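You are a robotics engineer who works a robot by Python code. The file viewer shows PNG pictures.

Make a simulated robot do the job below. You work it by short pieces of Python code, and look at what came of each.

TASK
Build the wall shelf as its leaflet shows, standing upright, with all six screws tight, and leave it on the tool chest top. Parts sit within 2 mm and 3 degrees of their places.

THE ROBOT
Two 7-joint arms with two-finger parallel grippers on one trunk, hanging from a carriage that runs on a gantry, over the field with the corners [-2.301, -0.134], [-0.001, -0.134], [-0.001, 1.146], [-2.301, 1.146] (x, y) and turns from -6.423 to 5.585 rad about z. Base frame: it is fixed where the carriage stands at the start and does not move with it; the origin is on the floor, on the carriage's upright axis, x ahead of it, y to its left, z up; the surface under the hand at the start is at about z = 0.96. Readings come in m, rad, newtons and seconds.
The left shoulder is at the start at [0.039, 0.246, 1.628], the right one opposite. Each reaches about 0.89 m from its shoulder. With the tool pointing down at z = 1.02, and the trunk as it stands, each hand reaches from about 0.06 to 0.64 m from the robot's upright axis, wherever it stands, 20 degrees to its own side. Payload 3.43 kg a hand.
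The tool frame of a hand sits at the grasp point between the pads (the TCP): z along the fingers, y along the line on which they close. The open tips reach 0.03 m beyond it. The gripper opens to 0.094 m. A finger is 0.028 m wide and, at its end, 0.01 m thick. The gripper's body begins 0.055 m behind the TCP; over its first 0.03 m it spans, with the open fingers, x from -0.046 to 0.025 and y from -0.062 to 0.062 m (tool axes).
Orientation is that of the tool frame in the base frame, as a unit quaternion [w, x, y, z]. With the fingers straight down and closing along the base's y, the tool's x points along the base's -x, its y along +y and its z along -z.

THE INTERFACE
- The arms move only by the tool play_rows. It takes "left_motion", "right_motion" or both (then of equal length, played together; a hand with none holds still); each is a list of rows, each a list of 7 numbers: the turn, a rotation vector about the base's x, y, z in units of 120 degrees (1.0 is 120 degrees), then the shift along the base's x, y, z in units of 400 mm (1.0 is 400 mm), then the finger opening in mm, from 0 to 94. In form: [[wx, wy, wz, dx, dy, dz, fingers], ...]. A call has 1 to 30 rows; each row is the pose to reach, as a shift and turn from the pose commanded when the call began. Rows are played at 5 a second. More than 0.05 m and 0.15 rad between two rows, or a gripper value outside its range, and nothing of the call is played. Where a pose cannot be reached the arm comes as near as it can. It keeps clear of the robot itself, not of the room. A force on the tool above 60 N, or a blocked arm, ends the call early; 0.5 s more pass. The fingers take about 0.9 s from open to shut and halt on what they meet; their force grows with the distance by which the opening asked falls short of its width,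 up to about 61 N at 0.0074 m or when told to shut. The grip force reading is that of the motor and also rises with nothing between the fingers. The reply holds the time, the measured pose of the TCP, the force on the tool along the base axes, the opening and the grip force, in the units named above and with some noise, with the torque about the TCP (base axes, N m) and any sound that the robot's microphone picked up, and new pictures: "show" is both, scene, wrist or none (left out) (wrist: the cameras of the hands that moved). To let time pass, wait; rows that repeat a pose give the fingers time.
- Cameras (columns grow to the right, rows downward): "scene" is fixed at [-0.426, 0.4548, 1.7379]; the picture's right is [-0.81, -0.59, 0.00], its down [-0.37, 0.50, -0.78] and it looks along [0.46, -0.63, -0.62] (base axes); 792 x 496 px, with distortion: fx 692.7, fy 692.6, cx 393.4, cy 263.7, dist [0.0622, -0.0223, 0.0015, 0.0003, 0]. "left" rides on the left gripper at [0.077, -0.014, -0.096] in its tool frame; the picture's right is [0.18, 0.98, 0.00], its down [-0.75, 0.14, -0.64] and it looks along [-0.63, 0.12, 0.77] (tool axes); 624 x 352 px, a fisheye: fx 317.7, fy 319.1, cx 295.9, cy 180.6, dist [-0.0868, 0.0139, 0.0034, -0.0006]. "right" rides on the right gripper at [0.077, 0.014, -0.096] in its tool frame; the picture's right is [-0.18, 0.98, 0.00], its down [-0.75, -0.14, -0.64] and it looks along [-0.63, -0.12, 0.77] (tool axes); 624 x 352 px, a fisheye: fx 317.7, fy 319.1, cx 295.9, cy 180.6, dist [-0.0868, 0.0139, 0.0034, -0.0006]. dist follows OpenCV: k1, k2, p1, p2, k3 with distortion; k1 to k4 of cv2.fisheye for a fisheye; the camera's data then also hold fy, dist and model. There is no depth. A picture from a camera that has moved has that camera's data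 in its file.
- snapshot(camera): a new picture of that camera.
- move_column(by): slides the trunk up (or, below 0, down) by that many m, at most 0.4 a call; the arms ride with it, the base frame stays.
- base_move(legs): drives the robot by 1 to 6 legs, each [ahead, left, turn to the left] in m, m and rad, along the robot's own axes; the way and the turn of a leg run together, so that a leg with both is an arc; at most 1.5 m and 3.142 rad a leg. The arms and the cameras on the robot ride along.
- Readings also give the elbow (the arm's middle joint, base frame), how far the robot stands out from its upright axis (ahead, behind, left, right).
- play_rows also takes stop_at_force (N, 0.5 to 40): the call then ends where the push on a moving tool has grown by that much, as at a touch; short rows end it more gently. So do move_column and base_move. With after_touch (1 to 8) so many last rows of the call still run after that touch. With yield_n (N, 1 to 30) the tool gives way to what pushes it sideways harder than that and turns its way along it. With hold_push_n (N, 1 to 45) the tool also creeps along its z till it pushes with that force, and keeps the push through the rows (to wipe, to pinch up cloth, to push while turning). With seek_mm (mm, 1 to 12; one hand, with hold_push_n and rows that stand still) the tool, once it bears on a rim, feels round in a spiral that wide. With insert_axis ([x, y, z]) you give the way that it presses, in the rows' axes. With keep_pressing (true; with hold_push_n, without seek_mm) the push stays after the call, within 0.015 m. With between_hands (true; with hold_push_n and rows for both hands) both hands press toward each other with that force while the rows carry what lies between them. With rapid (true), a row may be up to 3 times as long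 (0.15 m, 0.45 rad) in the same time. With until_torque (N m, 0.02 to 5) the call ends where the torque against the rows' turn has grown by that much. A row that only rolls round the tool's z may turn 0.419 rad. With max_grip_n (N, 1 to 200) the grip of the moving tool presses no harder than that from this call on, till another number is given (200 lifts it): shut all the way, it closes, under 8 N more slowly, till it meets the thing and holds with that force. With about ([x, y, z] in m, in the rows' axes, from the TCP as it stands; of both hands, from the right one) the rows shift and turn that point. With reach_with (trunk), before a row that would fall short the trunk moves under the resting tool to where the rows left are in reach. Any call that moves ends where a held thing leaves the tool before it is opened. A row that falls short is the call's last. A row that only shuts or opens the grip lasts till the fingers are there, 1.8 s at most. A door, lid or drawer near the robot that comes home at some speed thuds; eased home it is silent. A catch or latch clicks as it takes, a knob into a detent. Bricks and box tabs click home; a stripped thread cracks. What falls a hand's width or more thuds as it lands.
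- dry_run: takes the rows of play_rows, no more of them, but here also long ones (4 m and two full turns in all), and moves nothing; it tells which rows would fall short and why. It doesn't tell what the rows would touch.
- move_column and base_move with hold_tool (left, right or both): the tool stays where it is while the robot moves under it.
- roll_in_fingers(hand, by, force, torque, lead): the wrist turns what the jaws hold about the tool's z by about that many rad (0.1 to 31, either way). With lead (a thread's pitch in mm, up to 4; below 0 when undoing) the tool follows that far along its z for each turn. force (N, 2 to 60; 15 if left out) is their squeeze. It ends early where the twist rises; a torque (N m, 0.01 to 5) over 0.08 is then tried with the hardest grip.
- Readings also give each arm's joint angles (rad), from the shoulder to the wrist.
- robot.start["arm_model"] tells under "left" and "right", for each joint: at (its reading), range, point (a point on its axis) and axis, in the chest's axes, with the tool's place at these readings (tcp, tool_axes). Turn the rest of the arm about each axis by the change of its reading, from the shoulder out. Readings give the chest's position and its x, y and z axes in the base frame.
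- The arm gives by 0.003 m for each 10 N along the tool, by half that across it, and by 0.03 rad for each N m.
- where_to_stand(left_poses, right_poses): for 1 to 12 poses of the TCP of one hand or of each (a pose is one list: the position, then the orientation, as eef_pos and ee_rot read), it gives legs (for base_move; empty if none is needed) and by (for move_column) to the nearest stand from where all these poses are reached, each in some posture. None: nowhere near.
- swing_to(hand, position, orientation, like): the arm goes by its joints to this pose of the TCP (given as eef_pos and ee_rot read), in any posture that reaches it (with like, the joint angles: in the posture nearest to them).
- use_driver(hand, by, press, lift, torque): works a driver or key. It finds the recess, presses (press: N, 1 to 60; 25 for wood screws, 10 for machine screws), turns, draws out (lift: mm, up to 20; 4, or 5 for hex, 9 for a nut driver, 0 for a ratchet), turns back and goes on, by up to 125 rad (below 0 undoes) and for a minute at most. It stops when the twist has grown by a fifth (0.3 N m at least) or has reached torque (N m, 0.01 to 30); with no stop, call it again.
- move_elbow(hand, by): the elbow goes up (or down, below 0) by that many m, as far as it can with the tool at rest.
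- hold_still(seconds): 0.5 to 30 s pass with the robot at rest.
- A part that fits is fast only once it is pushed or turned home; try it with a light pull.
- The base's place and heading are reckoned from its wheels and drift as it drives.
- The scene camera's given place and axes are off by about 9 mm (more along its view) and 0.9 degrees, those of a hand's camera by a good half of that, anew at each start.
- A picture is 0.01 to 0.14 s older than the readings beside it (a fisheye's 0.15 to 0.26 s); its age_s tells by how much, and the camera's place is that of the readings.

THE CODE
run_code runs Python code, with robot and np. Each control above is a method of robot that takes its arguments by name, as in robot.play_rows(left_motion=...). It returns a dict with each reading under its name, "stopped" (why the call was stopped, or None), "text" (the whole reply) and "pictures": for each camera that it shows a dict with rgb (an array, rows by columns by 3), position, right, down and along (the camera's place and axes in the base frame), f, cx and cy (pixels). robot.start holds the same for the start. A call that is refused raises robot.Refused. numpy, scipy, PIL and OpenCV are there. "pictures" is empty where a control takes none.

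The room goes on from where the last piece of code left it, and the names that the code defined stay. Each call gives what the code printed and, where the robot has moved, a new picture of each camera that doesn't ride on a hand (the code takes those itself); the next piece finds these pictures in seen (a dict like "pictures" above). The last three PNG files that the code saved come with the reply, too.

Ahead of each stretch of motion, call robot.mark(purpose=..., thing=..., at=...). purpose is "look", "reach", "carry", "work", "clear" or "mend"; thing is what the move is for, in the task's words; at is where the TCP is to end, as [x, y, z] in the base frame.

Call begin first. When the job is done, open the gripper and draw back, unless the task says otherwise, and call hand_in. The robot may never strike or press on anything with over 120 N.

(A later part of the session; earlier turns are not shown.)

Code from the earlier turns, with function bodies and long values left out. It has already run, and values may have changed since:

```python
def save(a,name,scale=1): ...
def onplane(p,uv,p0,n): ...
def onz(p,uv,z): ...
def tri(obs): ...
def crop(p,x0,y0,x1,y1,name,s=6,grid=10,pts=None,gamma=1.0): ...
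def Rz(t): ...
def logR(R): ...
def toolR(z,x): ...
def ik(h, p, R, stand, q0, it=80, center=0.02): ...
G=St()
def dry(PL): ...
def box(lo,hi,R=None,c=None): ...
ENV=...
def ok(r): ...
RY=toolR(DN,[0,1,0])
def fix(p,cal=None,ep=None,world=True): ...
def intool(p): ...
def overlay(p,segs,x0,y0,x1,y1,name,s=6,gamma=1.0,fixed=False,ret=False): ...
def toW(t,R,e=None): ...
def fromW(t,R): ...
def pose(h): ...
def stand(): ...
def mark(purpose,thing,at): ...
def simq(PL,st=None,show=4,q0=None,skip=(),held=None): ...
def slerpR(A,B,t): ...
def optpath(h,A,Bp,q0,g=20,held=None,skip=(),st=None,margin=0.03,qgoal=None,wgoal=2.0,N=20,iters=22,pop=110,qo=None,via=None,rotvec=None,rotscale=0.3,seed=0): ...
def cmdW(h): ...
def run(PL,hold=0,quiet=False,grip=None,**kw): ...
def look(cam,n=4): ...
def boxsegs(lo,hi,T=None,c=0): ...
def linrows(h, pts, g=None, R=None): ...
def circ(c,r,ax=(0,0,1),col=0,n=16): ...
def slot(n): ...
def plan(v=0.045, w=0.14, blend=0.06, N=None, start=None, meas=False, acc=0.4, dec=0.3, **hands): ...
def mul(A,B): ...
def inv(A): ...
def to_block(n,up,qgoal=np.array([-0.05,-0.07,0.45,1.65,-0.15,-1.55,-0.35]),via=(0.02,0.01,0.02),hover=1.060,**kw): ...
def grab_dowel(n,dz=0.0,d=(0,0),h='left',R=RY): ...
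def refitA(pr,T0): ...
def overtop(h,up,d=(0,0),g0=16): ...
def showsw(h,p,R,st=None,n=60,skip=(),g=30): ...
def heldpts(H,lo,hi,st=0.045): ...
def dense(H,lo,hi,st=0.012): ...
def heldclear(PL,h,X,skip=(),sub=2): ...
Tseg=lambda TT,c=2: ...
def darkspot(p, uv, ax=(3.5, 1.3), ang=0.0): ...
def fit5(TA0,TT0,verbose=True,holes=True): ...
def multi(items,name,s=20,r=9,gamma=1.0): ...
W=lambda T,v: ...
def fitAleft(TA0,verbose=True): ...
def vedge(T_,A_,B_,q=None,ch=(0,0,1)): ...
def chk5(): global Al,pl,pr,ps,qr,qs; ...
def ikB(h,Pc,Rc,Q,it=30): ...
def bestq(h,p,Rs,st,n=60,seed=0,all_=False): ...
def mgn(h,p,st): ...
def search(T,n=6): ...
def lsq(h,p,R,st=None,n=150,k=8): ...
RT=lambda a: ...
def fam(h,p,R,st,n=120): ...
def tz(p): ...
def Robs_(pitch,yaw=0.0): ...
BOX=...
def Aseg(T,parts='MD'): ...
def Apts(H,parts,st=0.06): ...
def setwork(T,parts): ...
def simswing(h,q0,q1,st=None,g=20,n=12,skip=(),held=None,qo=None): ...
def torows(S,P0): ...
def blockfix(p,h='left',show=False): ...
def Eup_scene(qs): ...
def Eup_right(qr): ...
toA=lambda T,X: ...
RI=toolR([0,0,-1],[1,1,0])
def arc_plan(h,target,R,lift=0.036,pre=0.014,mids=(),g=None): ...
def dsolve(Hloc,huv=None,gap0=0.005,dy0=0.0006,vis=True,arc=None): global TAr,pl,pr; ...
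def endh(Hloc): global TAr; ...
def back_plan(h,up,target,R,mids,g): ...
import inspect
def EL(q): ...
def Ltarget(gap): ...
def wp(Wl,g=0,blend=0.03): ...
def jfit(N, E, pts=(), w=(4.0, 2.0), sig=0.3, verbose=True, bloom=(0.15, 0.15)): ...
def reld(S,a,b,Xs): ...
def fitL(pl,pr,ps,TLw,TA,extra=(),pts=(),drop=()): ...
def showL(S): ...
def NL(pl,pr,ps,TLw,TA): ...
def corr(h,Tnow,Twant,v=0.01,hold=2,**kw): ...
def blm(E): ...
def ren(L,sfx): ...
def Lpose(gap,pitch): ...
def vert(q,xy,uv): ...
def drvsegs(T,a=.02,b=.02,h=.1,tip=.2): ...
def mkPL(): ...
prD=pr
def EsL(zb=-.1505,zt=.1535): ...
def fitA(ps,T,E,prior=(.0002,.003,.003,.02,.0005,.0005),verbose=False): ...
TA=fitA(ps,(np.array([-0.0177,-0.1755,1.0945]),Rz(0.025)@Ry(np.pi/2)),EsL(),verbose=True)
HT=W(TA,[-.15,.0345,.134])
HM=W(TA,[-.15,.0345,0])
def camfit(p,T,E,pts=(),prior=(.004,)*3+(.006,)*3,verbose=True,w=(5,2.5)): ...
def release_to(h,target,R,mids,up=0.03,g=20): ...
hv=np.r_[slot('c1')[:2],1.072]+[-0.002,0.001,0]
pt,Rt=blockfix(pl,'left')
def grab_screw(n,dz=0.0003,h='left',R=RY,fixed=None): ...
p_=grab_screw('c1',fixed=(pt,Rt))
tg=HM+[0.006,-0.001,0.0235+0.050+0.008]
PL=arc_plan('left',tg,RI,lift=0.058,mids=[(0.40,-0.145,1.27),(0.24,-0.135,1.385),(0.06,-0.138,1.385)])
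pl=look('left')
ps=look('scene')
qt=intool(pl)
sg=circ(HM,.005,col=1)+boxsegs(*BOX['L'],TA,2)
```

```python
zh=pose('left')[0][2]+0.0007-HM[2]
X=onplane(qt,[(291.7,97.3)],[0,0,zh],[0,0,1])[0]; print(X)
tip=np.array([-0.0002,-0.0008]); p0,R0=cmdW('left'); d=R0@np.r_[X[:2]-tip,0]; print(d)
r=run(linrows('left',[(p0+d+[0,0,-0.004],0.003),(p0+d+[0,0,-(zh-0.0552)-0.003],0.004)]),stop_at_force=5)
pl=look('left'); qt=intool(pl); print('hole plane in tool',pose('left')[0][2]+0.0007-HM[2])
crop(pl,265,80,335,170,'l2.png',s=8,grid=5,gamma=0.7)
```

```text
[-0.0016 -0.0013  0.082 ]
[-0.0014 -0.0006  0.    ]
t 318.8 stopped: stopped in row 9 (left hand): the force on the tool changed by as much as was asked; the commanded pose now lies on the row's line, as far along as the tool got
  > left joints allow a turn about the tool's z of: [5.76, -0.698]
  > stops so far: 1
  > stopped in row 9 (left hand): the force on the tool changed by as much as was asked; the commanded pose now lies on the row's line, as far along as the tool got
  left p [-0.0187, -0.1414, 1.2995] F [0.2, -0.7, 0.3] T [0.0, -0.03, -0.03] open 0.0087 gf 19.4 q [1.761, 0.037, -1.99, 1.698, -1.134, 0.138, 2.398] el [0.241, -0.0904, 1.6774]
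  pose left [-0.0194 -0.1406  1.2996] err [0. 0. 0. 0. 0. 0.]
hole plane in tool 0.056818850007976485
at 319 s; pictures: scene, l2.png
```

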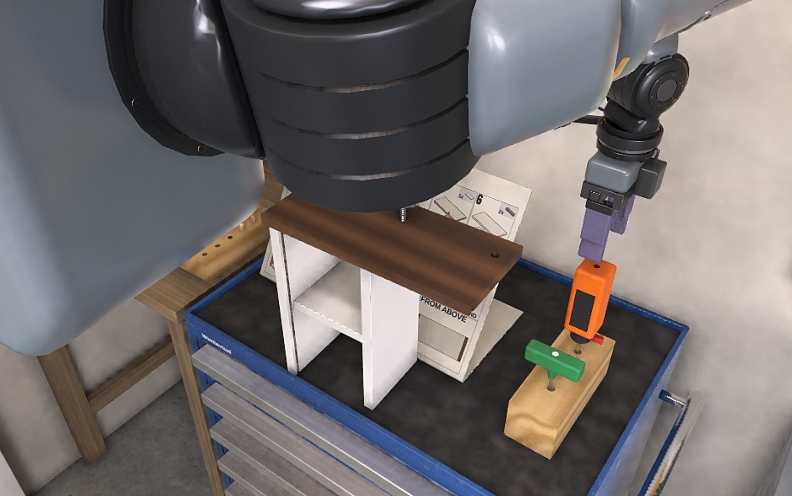

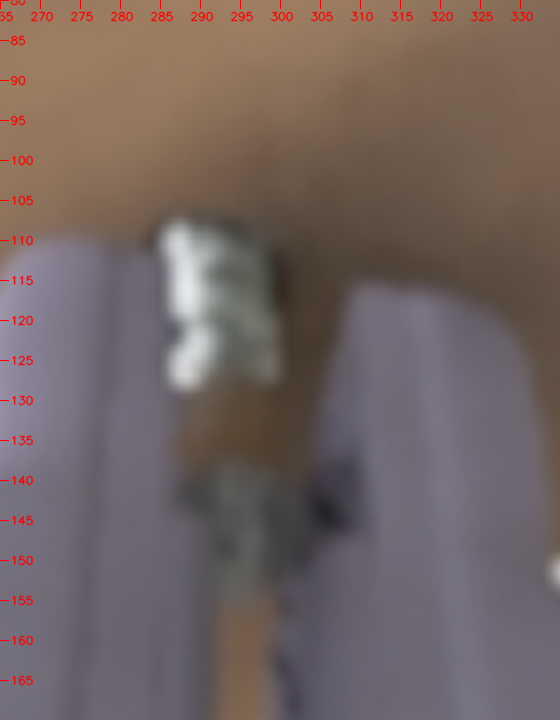

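```python
ENV['s_M']=box(HM-[.005,.005,0],HM+[.005,.005,.035])
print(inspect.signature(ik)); print([ (j['range']) for j in robot.start['arm_model']['left']['joints']] if 'joints' in robot.start['arm_model']['left'] else robot.start['arm_model']['left'].keys())
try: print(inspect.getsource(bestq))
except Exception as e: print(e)
st=stand()
for nm,p,xs in(('hold',[-0.02,-0.111,1.135],[[0,0,-1]]),('air',[0.03,-0.10,1.22],[[0,0,-1],[1,0,0],[-1,0,0],[0,0,1]]),('down',[0.0,-0.111,1.07],[[0,0,1]]),('down',[0.08,-0.111,1.07],[[0,0,1]]),('down',[-0.04,-0.111,1.07],[[0,0,1]])):
    for x in xs:
        R=toolR([0,-1,0],x); print(nm,p,x); o=bestq('left',np.array(p),[R],st,n=40,all_=True)
        try:
            for k in o[:6]: print('   ',k)
        except Exception as e: print(o)
```

```text
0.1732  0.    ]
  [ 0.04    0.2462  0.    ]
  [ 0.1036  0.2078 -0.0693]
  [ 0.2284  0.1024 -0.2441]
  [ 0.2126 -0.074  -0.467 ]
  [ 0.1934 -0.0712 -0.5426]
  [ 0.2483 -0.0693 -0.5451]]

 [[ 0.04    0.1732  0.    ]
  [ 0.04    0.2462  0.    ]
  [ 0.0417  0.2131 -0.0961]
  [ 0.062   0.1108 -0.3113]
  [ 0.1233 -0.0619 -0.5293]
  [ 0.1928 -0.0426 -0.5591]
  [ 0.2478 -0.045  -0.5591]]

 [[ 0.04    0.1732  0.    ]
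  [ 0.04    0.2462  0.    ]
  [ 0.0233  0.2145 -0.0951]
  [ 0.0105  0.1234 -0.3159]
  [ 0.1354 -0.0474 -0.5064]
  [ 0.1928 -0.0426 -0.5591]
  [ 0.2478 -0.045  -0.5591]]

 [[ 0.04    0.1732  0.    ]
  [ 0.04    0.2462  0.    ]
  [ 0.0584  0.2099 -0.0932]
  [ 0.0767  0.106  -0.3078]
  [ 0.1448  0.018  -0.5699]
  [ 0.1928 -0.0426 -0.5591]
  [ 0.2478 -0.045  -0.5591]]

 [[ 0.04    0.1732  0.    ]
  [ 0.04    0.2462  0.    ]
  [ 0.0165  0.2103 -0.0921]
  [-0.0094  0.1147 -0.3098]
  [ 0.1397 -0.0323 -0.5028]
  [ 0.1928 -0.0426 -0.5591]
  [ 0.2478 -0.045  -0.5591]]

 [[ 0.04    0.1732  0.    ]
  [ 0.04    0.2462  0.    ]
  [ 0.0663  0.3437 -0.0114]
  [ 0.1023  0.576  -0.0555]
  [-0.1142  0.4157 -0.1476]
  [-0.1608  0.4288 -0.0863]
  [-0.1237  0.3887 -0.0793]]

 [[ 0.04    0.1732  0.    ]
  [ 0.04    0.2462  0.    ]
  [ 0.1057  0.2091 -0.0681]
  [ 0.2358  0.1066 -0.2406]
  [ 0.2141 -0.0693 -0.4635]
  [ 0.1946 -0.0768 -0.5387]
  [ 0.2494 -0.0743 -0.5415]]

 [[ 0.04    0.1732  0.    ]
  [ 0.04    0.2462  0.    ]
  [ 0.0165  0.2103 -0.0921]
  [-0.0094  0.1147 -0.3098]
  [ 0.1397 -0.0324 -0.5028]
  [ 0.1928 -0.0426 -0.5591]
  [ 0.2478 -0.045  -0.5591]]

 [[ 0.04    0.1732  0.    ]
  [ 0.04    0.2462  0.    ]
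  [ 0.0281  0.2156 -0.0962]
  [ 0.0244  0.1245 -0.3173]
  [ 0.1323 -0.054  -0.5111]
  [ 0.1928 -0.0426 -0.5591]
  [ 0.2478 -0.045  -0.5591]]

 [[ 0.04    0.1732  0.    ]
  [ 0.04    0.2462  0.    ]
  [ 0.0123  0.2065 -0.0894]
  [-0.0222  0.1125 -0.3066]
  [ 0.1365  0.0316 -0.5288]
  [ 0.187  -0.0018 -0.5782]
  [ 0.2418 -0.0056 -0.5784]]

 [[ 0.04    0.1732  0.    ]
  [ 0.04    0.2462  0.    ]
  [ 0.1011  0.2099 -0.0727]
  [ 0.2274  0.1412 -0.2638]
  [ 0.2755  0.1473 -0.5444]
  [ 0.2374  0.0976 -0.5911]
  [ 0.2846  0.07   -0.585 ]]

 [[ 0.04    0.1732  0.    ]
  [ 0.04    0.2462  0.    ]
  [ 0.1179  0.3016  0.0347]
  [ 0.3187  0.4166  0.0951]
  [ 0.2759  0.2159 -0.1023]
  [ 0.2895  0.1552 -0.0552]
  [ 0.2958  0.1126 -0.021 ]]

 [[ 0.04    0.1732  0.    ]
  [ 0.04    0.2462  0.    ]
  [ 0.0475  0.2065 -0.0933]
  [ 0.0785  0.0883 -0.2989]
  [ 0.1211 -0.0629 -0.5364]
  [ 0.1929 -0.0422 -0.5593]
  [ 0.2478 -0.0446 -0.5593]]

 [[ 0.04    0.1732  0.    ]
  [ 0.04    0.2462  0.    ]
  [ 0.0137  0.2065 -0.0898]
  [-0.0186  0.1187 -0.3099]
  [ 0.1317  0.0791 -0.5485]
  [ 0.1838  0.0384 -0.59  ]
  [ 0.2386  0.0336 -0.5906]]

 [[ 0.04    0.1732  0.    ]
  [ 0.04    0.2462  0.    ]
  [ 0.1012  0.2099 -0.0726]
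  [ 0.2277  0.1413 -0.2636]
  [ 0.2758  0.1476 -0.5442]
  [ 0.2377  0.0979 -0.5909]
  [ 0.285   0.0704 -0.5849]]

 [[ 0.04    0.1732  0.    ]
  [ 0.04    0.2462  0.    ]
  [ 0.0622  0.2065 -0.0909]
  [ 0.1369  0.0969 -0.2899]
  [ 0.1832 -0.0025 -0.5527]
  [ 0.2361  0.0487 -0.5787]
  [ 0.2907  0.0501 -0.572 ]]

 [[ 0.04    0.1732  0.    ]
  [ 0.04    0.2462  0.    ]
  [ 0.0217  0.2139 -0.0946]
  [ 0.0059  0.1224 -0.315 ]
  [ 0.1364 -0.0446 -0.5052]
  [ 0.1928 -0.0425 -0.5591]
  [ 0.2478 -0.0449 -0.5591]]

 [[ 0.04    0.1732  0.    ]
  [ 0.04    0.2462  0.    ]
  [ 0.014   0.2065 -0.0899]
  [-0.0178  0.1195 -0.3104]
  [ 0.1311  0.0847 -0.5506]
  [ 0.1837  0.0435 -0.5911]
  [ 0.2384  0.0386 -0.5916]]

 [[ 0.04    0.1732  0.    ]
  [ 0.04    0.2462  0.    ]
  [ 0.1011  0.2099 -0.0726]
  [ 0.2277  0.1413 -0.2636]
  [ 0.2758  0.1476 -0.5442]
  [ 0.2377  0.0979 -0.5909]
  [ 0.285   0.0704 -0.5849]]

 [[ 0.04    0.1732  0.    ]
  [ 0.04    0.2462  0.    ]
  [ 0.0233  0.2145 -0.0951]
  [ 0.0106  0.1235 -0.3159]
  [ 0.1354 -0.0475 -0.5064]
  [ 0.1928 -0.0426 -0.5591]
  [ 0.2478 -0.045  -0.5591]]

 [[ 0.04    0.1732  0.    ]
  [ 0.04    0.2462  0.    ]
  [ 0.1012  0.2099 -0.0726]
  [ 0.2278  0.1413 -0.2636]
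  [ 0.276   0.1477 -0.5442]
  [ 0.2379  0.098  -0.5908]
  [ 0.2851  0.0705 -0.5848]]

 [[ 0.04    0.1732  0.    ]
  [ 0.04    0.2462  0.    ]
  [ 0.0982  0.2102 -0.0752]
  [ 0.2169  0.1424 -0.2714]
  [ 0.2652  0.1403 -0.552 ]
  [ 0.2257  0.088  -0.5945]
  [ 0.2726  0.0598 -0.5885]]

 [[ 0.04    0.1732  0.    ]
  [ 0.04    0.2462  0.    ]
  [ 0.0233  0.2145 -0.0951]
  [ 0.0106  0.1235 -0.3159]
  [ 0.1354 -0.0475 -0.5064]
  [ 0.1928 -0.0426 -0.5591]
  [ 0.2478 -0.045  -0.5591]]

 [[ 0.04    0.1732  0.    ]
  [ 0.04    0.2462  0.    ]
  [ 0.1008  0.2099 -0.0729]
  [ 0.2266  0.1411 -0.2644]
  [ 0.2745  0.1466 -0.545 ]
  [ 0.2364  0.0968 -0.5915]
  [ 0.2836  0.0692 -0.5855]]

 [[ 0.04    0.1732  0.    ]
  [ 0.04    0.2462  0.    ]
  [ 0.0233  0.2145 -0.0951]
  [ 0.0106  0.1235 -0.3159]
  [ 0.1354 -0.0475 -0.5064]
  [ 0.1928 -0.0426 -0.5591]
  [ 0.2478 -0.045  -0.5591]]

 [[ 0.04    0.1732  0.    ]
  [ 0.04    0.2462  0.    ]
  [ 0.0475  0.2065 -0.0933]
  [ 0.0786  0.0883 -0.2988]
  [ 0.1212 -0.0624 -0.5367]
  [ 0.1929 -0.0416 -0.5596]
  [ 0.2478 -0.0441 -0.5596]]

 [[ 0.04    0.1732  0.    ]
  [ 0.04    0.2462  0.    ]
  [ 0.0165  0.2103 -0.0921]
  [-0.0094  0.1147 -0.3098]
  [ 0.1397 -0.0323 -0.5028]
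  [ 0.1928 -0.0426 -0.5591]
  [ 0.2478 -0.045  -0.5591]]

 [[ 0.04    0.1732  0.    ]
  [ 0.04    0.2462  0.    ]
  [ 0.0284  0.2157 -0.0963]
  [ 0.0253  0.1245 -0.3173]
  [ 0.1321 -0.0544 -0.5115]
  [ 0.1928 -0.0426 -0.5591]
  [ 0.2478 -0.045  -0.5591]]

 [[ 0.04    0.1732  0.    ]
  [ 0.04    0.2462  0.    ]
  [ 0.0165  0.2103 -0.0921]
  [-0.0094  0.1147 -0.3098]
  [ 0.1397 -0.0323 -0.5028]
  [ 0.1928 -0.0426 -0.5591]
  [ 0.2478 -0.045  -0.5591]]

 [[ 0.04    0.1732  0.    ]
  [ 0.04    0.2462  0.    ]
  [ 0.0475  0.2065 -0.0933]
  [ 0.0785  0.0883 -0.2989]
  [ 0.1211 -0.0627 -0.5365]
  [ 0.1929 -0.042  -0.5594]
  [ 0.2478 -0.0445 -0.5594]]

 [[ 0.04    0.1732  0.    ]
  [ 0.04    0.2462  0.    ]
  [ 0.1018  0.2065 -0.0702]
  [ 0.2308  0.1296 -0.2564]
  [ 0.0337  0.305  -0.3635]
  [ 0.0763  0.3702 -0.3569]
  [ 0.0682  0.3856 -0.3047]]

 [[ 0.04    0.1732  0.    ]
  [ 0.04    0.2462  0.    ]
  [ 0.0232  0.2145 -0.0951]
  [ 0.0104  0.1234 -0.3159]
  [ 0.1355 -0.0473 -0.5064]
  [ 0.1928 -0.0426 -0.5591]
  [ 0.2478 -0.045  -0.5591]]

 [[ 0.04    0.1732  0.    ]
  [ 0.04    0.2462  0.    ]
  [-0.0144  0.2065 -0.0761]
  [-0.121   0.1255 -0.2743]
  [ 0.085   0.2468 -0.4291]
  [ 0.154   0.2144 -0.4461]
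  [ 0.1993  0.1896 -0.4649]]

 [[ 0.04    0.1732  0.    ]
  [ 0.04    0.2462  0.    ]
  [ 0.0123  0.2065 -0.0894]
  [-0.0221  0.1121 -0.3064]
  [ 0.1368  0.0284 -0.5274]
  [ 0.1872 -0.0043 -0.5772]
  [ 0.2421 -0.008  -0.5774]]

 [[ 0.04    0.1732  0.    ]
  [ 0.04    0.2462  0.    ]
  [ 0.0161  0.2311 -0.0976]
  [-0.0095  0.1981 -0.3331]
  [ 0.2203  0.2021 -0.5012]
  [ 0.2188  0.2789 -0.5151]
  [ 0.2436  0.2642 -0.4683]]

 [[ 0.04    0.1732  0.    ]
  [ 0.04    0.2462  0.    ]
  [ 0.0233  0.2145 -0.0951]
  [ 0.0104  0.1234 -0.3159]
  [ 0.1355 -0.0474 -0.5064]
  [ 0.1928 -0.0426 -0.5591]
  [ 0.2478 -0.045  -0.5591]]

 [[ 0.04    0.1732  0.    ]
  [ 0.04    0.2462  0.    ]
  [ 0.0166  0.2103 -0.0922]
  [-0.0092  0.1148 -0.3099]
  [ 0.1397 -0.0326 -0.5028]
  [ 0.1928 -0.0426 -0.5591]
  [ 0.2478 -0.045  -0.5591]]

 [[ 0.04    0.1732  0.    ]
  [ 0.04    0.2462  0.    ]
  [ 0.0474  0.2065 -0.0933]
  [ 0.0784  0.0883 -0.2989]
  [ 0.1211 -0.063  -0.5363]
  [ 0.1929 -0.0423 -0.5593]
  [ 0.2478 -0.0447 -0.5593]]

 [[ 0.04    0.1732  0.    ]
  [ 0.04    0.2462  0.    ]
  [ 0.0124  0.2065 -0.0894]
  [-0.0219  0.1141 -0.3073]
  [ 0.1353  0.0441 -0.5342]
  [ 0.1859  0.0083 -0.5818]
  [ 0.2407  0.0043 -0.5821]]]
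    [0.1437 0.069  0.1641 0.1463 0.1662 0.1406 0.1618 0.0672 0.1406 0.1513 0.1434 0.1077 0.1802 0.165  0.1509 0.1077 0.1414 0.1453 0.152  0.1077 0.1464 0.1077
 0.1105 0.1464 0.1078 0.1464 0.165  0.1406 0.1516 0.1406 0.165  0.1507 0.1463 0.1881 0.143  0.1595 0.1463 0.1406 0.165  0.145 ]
at 319 s; pictures: none, as the robot has not moved
```

```python
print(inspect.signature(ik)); am=robot.start['arm_model']['left']; print(str(am)[:900])
def sols(h,p,R,st=None,n=40,k=3,seed=0,pr=True,tag=''):
    st=st or stand(); rg=np.random.default_rng(seed); out=[]
    for i in range(n):
        q0=np.array([rg.uniform(-.5,2),rg.uniform(0,1.5),rg.uniform(-2.3,.5),rg.uniform(.8,2.2),rg.uniform(-1.3,1.3),rg.uniform(-.6,.6),rg.uniform(-3,3)])
        q_,e,mg,pts=ik(h,np.array(p,float),R,st,q0,60,0.0)
        if e<0.002: out.append((mg,q_,pts[3]))
    out.sort(key=lambda a:-a[0]); res=[]
    for o in out:
        if all(np.abs(o[1]-r[1]).max()>0.5 for r in res): res.append(o)
    if pr: print(tag,'|'.join(' mg%.2f %s el%s '%(o[0],o[1].round(2),o[2].round(2)) for o in res[:k]) or 'none')
    return res
for zt_ in(1.628,1.53):
  st2=(st[0],st[1],st[2],zt_); print('trunk',zt_)
  for nm,p,xs in(('hold',[-0.02,-0.111,1.135],[[0,0,-1]]),('air',[0.03,-0.10,1.22],[[1,0,0],[-1,0,0],[0,0,1]]),('down',[0.0,-0.111,1.07],[[0,0,1]]),('down',[0.1,-0.111,1.07],[[0,0,1]])):
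    for x in xs: sols('left',p,toolR([0,-1,0],x),st2,k=2,tag='%s %s %s'%(nm,p,x))
```

```text
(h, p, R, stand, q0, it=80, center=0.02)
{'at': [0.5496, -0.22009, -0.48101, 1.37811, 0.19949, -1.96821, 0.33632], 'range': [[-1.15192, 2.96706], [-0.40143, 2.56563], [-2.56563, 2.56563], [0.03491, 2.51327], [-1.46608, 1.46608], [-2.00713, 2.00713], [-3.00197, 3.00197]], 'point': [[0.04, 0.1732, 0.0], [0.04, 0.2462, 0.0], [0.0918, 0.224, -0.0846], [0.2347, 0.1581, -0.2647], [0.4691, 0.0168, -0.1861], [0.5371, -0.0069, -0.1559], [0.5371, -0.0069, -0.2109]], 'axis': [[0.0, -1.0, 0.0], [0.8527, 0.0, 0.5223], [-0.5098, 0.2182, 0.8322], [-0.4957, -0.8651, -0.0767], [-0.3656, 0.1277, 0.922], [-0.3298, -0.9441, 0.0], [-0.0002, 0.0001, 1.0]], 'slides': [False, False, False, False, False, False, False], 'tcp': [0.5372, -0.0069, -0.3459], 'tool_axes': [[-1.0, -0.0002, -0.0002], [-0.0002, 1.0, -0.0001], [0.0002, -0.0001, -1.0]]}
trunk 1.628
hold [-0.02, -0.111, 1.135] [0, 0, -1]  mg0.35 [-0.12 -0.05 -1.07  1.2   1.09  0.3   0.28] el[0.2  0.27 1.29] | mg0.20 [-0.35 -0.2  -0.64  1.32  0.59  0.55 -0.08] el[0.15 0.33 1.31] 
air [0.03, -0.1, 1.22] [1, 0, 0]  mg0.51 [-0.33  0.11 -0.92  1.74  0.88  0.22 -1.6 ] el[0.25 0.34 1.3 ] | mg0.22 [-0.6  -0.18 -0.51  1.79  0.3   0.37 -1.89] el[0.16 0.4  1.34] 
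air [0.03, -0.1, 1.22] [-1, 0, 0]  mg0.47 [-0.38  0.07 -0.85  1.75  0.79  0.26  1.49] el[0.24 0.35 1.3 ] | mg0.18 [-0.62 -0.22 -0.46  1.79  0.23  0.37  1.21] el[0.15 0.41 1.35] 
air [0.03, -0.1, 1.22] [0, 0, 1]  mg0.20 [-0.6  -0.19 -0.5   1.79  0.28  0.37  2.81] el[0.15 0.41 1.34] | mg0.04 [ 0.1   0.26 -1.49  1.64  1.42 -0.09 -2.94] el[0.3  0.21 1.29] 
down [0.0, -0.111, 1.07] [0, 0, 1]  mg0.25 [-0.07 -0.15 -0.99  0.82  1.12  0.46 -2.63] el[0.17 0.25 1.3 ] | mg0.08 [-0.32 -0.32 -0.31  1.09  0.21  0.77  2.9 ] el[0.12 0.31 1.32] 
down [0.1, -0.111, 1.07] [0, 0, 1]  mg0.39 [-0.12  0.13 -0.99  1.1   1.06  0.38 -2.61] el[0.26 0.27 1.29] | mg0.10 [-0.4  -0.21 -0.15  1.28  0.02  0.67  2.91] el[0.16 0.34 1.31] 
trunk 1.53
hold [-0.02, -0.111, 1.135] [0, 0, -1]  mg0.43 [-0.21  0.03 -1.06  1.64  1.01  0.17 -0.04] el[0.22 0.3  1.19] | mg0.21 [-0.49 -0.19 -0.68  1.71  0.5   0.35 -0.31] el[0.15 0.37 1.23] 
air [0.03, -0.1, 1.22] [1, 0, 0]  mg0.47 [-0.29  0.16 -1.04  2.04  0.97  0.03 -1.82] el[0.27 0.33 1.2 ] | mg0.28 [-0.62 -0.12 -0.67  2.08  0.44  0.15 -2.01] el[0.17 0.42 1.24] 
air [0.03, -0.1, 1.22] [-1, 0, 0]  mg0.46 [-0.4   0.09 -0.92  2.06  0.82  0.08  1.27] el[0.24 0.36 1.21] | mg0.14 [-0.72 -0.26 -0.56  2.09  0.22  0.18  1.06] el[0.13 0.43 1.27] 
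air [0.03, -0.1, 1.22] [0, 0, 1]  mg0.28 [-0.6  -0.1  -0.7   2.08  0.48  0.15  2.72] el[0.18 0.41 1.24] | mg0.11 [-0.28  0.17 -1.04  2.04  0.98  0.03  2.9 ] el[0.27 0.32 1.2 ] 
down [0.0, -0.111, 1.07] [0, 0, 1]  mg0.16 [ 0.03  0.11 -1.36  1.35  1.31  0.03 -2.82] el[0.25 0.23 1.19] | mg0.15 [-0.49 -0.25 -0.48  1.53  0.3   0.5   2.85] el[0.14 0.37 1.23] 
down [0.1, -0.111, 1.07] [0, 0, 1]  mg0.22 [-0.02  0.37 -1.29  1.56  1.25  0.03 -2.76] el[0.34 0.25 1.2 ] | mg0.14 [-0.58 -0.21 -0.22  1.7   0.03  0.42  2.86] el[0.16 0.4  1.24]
at 319 s; pictures: none, as the robot has not moved
```

```python
HG=(np.array([-0.042,0.117-0.052,0.0]),np.array([[1,0,0],[0,0,-1],[0,1,0]],float))  # tool in A: x=+X, z=-Y
print(np.linalg.det(HG[1]))
Gh=mul(TA,HG); print(Gh[0],Gh[1].round(3))
pre=Gh[0]-Gh[1][:,2]*0.10
p0,R0=cmdW('left'); up=p0+[0,0,0.03]
q0=ik('left',up,R0,st,np.array(G.r['left_joint angles']),30,0.0)[0]
qg=sols('left',pre,Gh[1],st)[0][1]
for seed in range(2):
    Wp=optpath('left',(up,R0),(pre,Gh[1]),q0,g=30,margin=0.03,qgoal=qg,wgoal=1.0,via=[0.15,0.02,0.03],seed=seed,N=24,iters=26)
    if seed==0: Wp0=Wp
```

```text
1.0
[-0.0202 -0.1099  1.1355] [[ 0.     1.     0.025]
 [-0.     0.025 -1.   ]
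 [-1.     0.     0.   ]]
  mg0.34 [-0.36 -0.05 -1.05  1.29  1.13  0.49  0.21] el[0.19 0.35 1.31] | mg0.22 [-0.58 -0.18 -0.68  1.4   0.6   0.71 -0.12] el[0.15 0.4  1.34] | mg0.01 [-0.72 -0.39 -0.32  1.45 -0.02  0.77 -0.52] el[0.1  0.42 1.38] 
opt cost 8.90 min clear 0.030 q end [-0.28 -0.02 -1.19  1.24  1.27  0.39  0.3 ]
opt cost 9.11 min clear 0.025 q end [-0.25 -0.02 -1.22  1.23  1.3   0.36  0.32]
at 319 s; pictures: none, as the robot has not moved
```

```python
G.held['left']=None
Wp=Wp0
PLl=plan(start={'left':(p0,R0,20.0)},left=[(up,R0,20,0.012)]+[(p,R,20+14*min(1,i/8),0.03) for i,(p,R) in enumerate(Wp)])
PL={'left':((p0,R0,0.0),[(p0,R0,20.0)]+PLl['left'][1])}
qs=simq(PL,show=3); r=dry(PL)
```

```text
left
  2 [-0.005 -0.147  1.33 ] e0.000 mg0.34 [ 1.81  0.13 -1.96  1.76 -1.12  0.17  2.36] el[ 0.27 -0.09  1.7 ] s_M 0.022 oth0.13 cg0.178 
  5 [ 0.094 -0.19   1.324] e0.000 mg0.57 [ 1.73  0.61 -1.99  1.8  -0.83  0.3   1.88] el[ 0.42 -0.04  1.66] s_T 0.042 oth0.21 cg0.177 
  8 [ 0.171 -0.207  1.289] e0.000 mg0.54 [ 1.55  0.84 -2.03  1.61 -0.57  0.66  1.49] el[0.49 0.01 1.61] w_L 0.031 oth0.29 cg0.174 
  11 [ 0.223 -0.18   1.22 ] e0.000 mg0.60 [ 1.2   0.91 -1.97  1.36 -0.2   1.03  1.28] el[0.5  0.05 1.53] w_L 0.051 oth0.37 cg0.170 
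  14 [ 0.23  -0.095  1.127] e0.000 mg0.88 [ 0.59  0.9  -1.65  1.23  0.27  1.13  1.19] el[0.49 0.13 1.43] rimF 0.065 oth0.38 cg0.170 
  17 [ 0.192 -0.013  1.074] e0.000 mg0.81 [ 0.11  0.78 -1.39  1.22  0.65  0.98  1.07] el[0.46 0.22 1.37] w_T 0.045 oth0.38 cg0.178 
  20 [0.133 0.031 1.064] e0.000 mg0.53 [-0.16  0.57 -1.28  1.23  0.94  0.78  0.88] el[0.4  0.29 1.33] w_T 0.033 oth0.38 cg0.186 
  23 [0.052 0.026 1.092] e0.000 mg0.33 [-0.26  0.3  -1.24  1.28  1.13  0.53  0.58] el[0.31 0.32 1.31] w_T 0.043 oth0.38 cg0.192 
  26 [-0.017 -0.007  1.132] e0.000 mg0.20 [-0.27  0.01 -1.2   1.25  1.27  0.39  0.32] el[0.21 0.32 1.3 ] w_M 0.019 oth0.29 cg0.193 
  27 [-0.023 -0.01   1.135] e0.000 mg0.19 [-0.27 -0.02 -1.2   1.24  1.28  0.38  0.3 ] el[0.2  0.32 1.3 ] w_M 0.018 oth0.28 cg0.193 
28 rows; dry: every row is in reach
at 319 s; pictures: scene
```

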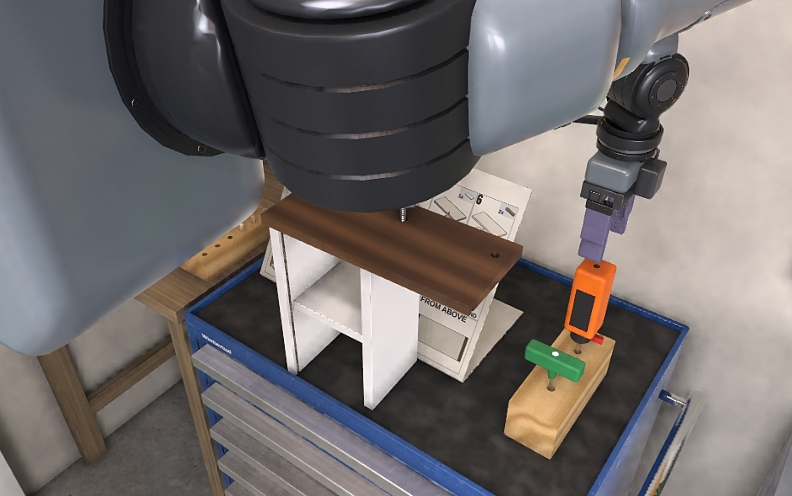

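```python
n=len(PL['left'][1]); cr=cmdW('right'); mr=toW(*prD['tool'])[0]
gd=cr[0]+(np.array([-0.2351,-0.2683,1.137])-mr); print(gd-cr[0])
PR=plan(v=0.025,blend=0.01,right=[(np.r_[gd[:2],cr[0][2]-0.02],cr[1],62),(gd,cr[1],62)])['right'][1]
Sr=[(cr[0],cr[1],62.0)]*(n-len(PR)-2)+PR+[(gd,cr[1],62.0),(gd,cr[1],0.0)]
PL['right']=((cr[0],cr[1],62.0),Sr)
mark('reach','middle shelf',Gh[0])
ok(run(PL,hold=2,max_grip_n=200))
pl=look('left'); pr=look('right'); ps=look('scene')
overlay(pl,Aseg(TA,'MDTL'),100,0,500,260,'l.png',s=3); save(pr['rgb'],'r.png',2)
```

```text
[-0.0012  0.0015 -0.1146]
t 325.9 stopped: None
  > left_mean force: [-0.03, -0.09, -0.07]
  > right_mean force: [-0.05, 0.27, -0.02]
  > left joints allow a turn about the tool's z of: [3.316, -1.745]
  > right joints allow a turn about the tool's z of: [5.76, -0.873]
  > stops so far: 1
  left p [-0.0252, -0.0102, 1.1344] F [0.1, 0.0, -0.2] T [0.03, 0.02, 0.01] open 0.0338 gf 0.1 q [-0.302, -0.038, -1.148, 1.246, 1.229, 0.426, 0.272] el [0.1964, 0.3297, 1.3006]
  right p [-0.2332, -0.2721, 1.1372] F [-0.4, 0.6, 0.7] T [0.03, 0.0, -0.03] open 0.0459 gf 61.1 q [1.491, 0.475, -2.246, 1.288, -0.866, 0.113, -2.215] el [-0.3703, -0.0949, 1.5836]
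  pose left [-0.0254 -0.0088  1.1344] err [-2.7  1.1 -1.1  2.2 -0.5 -1.6]
  pose right [-0.2343 -0.2701  1.1373] err [ 1.9 -1.9  1.9  1.9  2.6 -2.2]
at 326 s; pictures: scene, l.png, r.png
```

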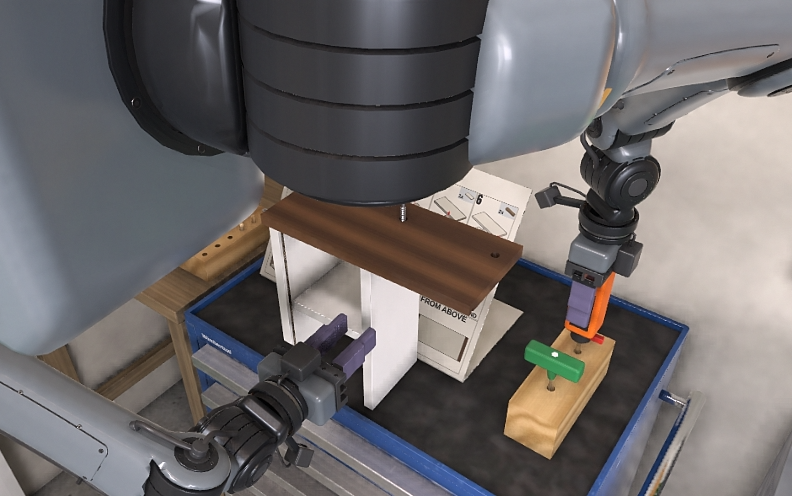

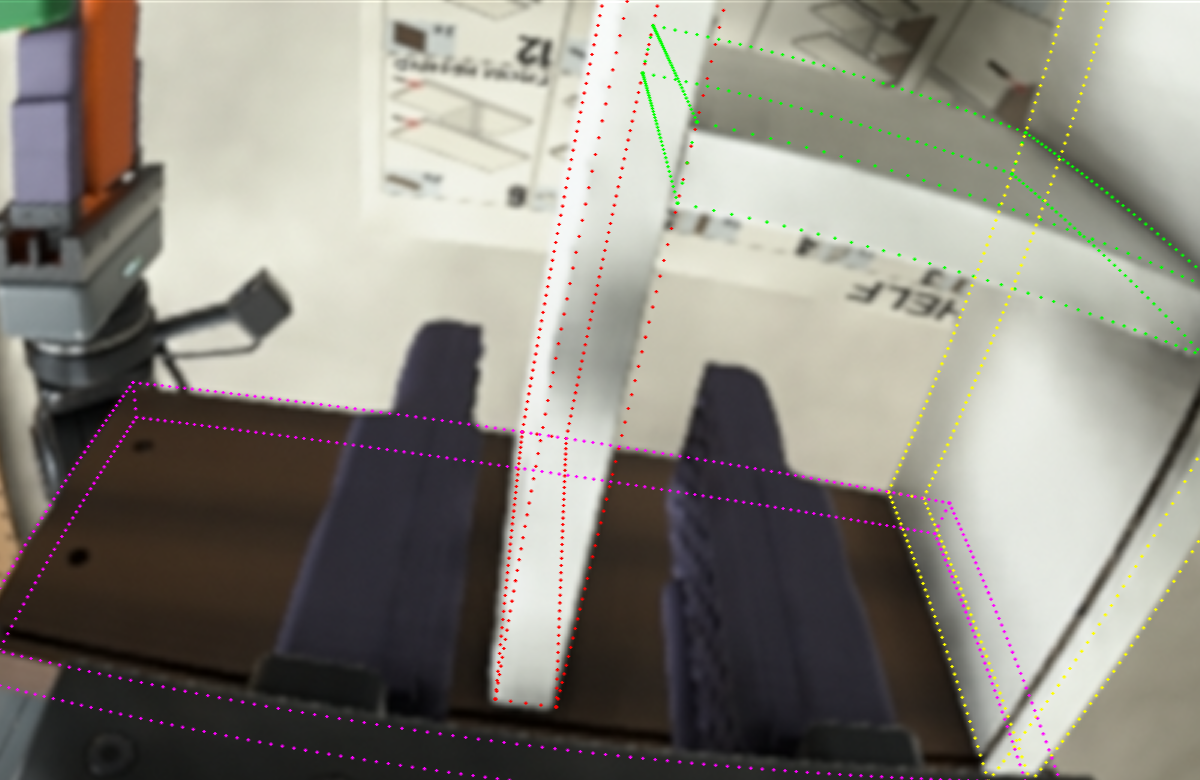

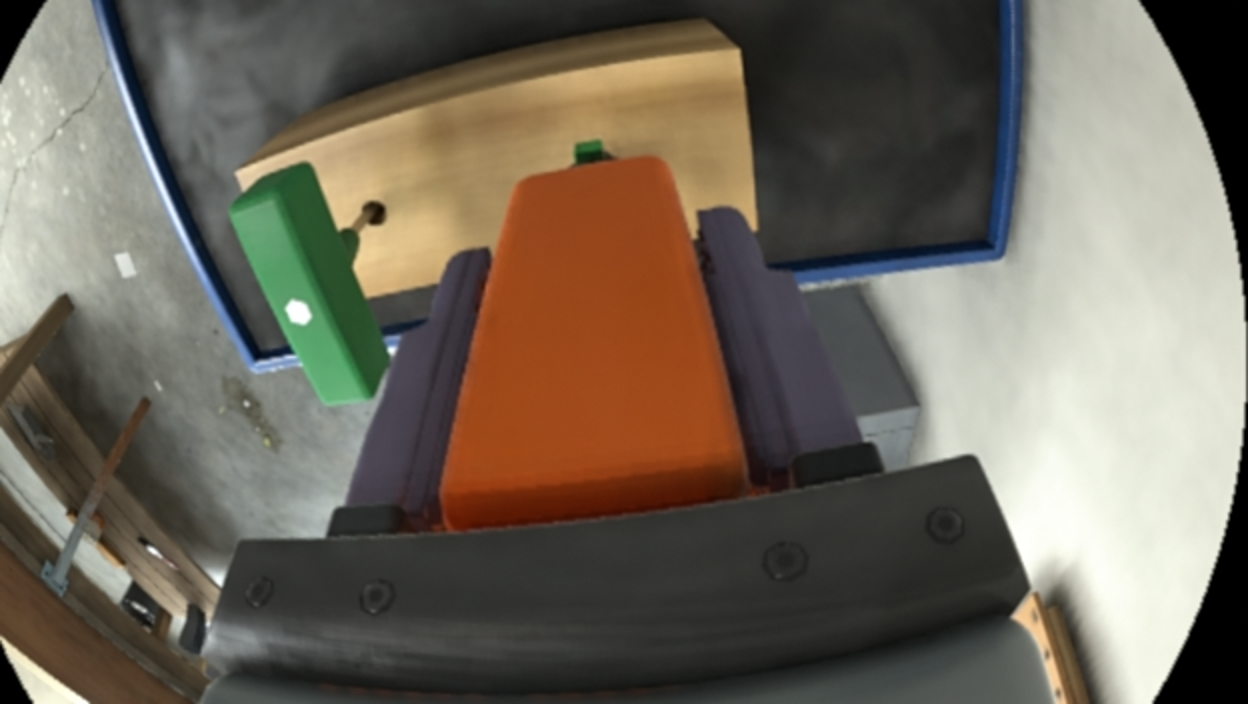

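```python
prG=pr; TDgrip=pose('right'); cDgrip=cmdW('right'); psG=ps
Eh=[([-.13,.117,.0075],[-.1,.117,.0075],{'n':8}),([-.13,.117,-.0075],[-.1,.117,-.0075],{'n':8}),([-.135,0,-.14],[-.135,0,-.09]),([-.135,0,.07],[-.135,0,.12]),([-.135,.01,.1265],[-.135,.11,.1265]),([.0075,.117,.02],[.0075,.117,.11]),([-.135,.02,-.1505],[-.135,.11,-.1505]),([-.13,0,.1265],[-.02,0,.1265]),([-.135,.117,-.005],[-.135,.117,.005],{'n':5})]
Tt,qc=camfit(pl,TA,Eh,w=(4,2))
print(Tt[0],toA(TA,Tt[0]),logR(Tt[1]@Gh[1].T))
overlay(qc,Aseg(TA,'MDTL'),100,0,500,260,'l.png',s=3,fixed=True)
```

```text
c [ 2.06 -0.55 -2.03 -7.04 -6.91 -4.35]
A [-0.  0. -0. -0.  0.  0.]
bloom 0.14 [(8, 0.24, 0.12), (6, -1.11, 0.43), (13, 0.22, 0.24), (9, 0.28, 0.52), (14, -0.57, 0.28), (14, 0.21, 0.28), (13, 0.06, 0.28), (10, -0.02, 0.43), (5, -0.19, 0.08)]
[-0.0234 -0.0094  1.1323] [-0.0389  0.1656 -0.0006] [-0.0049 -0.0074 -0.006 ]
at 326 s; pictures: l.png
```

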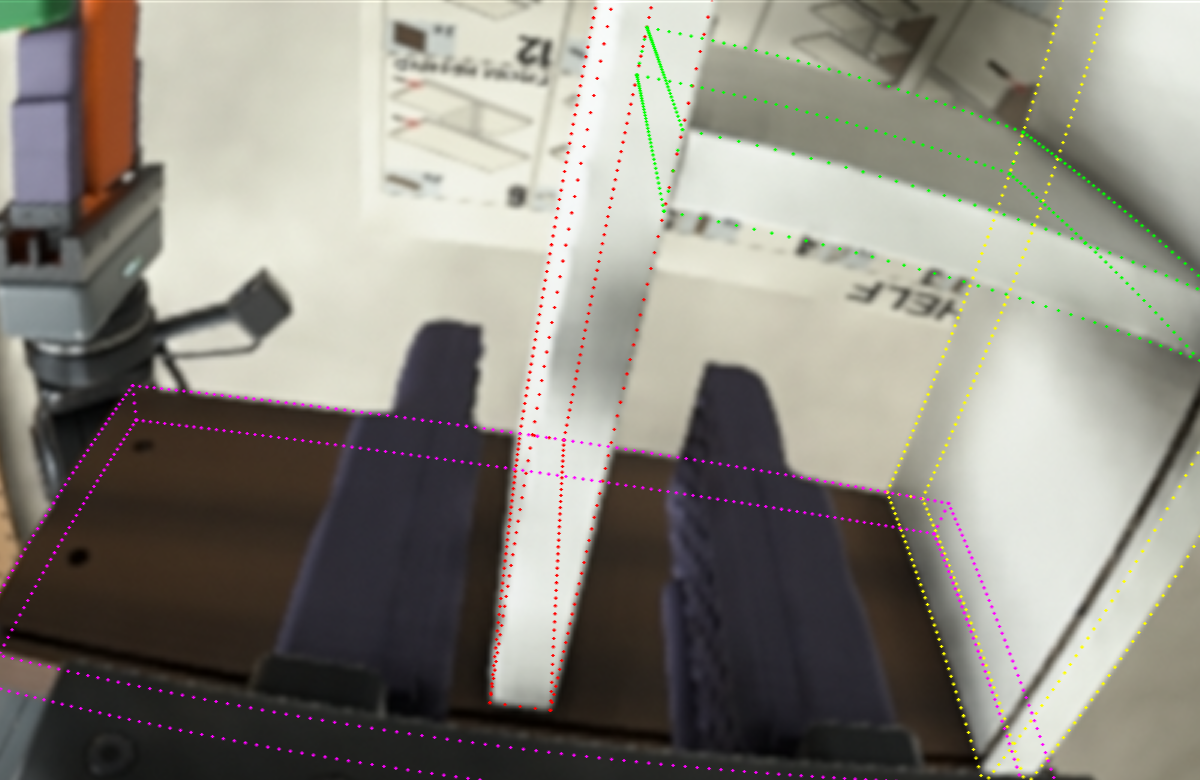

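```python
cl=cmdW('left'); cr=cmdW('right')
d=TA[1]@np.array([-0.002,-0.1000,0.0012]); dl=d-Gh[1][:,2]*(d@Gh[1][:,2])
PL=plan(v=0.035,blend=0.01,left=[(cl[0]+dl+Gh[1][:,2]*0.02,Rz(0.003)@cl[1],34),(cl[0]+d,Rz(0.003)@cl[1],34)],right=[(cr[0]+[0,0,0.05],cr[1],0,0.001,0.02),(cr[0]+[0,0,0.15],cr[1],0)])
mark('reach','middle shelf',cl[0]+d)
ok(run(PL,grip={'left':0}))
pl=look('left'); pr=look('right'); ps=look('scene')
save(pl['rgb'],'l.png',2); crop(pr,260,20,340,110,'r.png',s=10); crop(ps,560,130,680,310,'s.png',s=6)
```

```text
t 328.7 stopped: None
  > left joints allow a turn about the tool's z of: [3.491, -1.222]
  > right joints allow a turn about the tool's z of: [5.236, -1.047]
  > stops so far: 1
  left p [-0.0193, -0.1089, 1.1351] F [-0.7, 0.4, 0.3] T [-0.41, 0.05, 0.01] open 0.0193 gf 60.8 q [-0.138, -0.073, -1.045, 1.19, 1.093, 0.325, 0.26] el [0.1873, 0.2729, 1.2926]
  right p [-0.2346, -0.2704, 1.2887] F [0.8, 0.3, -2.6] T [0.03, -0.01, 0.01] open 0.0459 gf 60.9 q [1.787, 0.606, -2.162, 1.564, -1.108, 0.182, -2.15] el [-0.4081, -0.0769, 1.6716]
  pose left [-0.0197 -0.1084  1.1355] err [-0.7  1.4 -2.   2.1 -1.  -4.6]
  pose right [-0.2348 -0.2685  1.2886] err [ 1.4 -0.3  3.2  2.9  1.5 -0.7]
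at 329 s; pictures: scene, l.png, r.png, s.png
```

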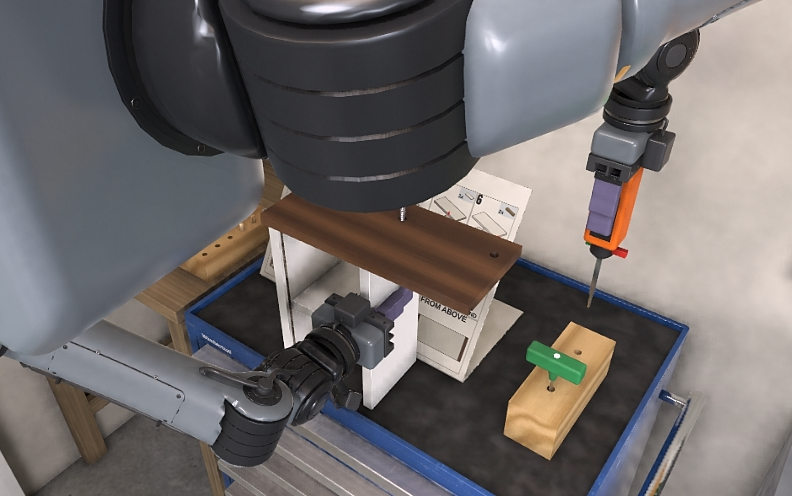

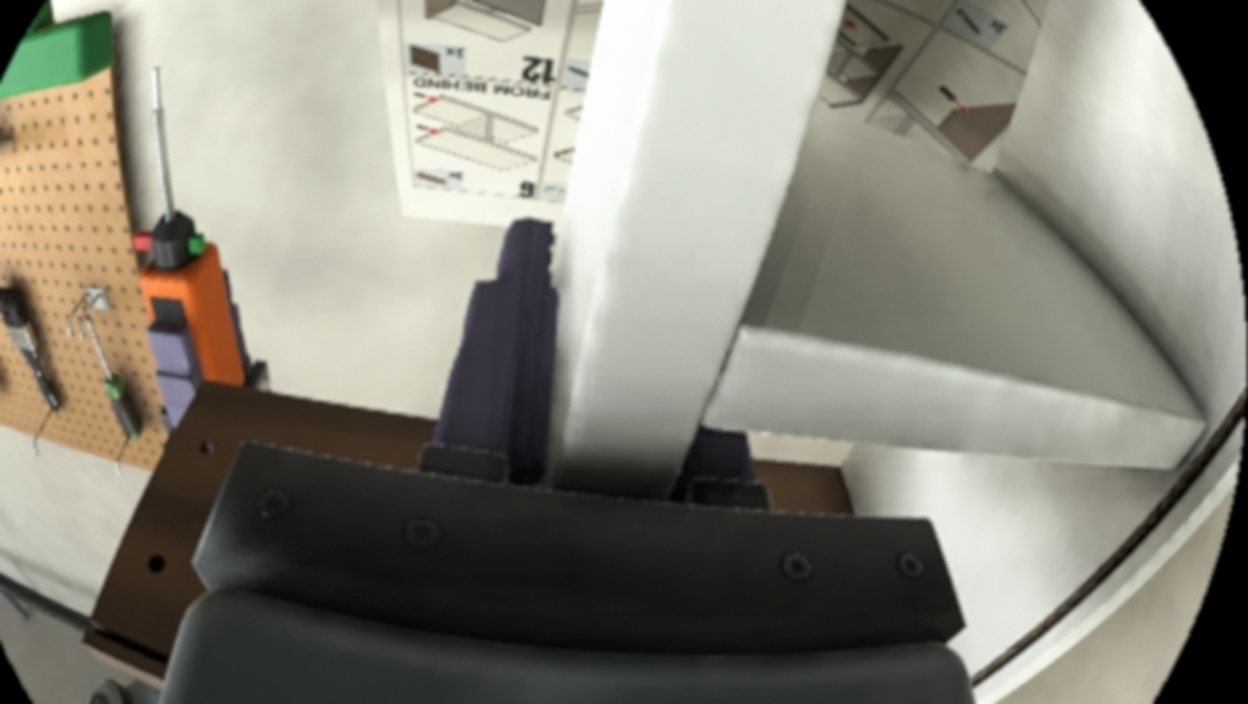

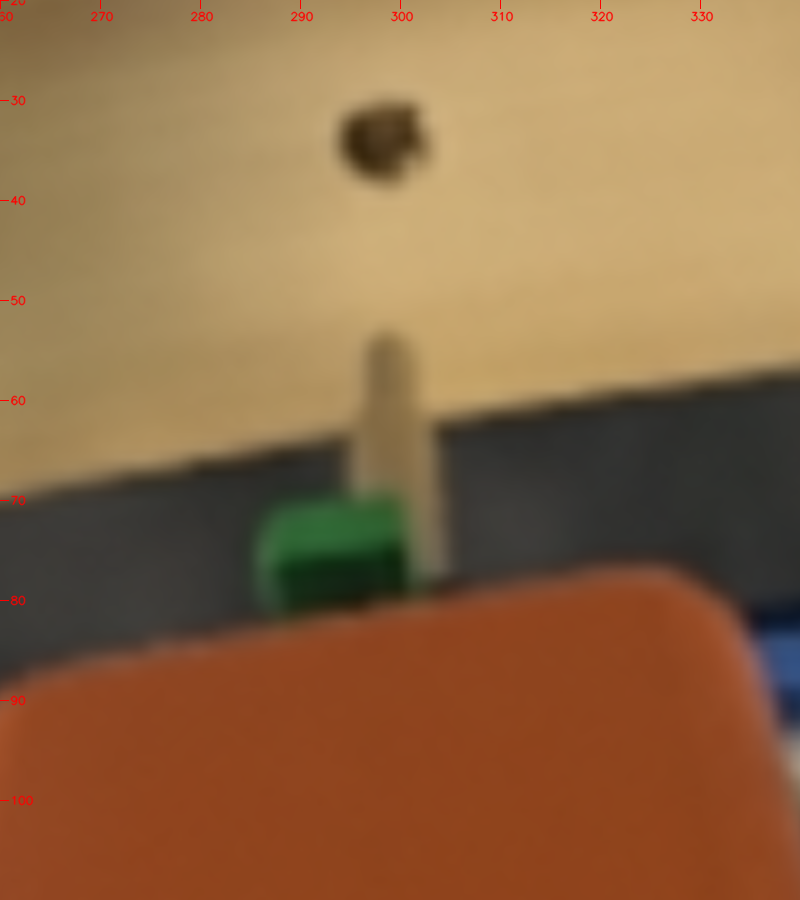

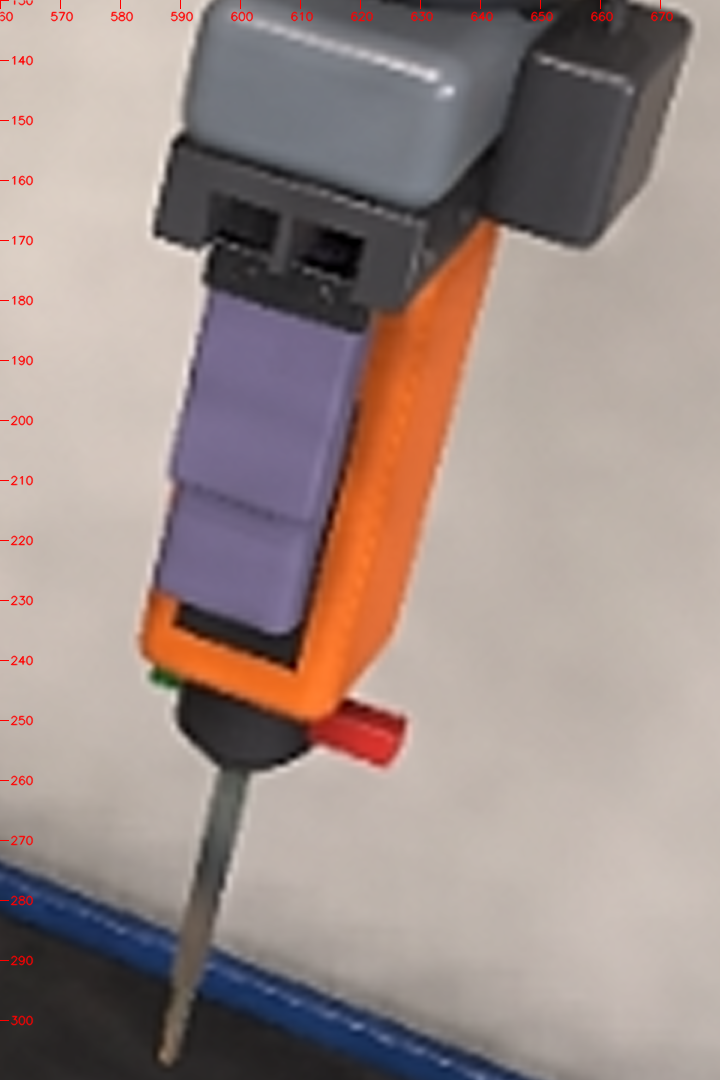

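```python
qr=fix(pr); qs_=fix(ps); ql=fix(pl); Tr=toW(*pr['tool'])
for obs in ([(qr,(298.7,55.3)),(qs_,(587.6,306.6))],[(qr,(298.7,55.3)),(qs_,(587.6,306.6)),(ql,(78,34.5))]):
    X,res=tri(obs); print(X,res,toA(Tr,X))
X2,res=tri([(qr,(299.0,63.5)),(qs_,(590,295.5))]); print(toA(Tr,X2),res)
sg=[(W(Tr,[0,0,-.05]),W(Tr,[0,0,.17]),0)]+boxsegs([-.014,.023,-.05],[.014,.033,.03],Tr,1)+boxsegs([-.014,-.033,-.05],[.014,-.023,.03],Tr,1)
overlay(ps,sg,560,130,680,320,'s.png',s=6); crop(pl,55,20,135,140,'l.png',s=7)
print(onz(qr,[(298.2,34.2)],1.03))
```

```text
[-0.2366 -0.2673  1.117 ] [array([-0.4, -0.5]), array([ 0.5, -0. ])] [-0.0015 -0.0007  0.1716]
[-0.2361 -0.2673  1.118 ] [array([-0.5, -0.7]), array([ 0.3, -0.8]), array([-0.8, -0.4])] [-0.001  -0.0007  0.1706]
[-0.0019 -0.0011  0.1513] [array([-1. , -1.2]), array([ 1. , -0.1])]
[[-0.2377 -0.2673  1.03  ]]
at 329 s; pictures: s.png, l.png
```

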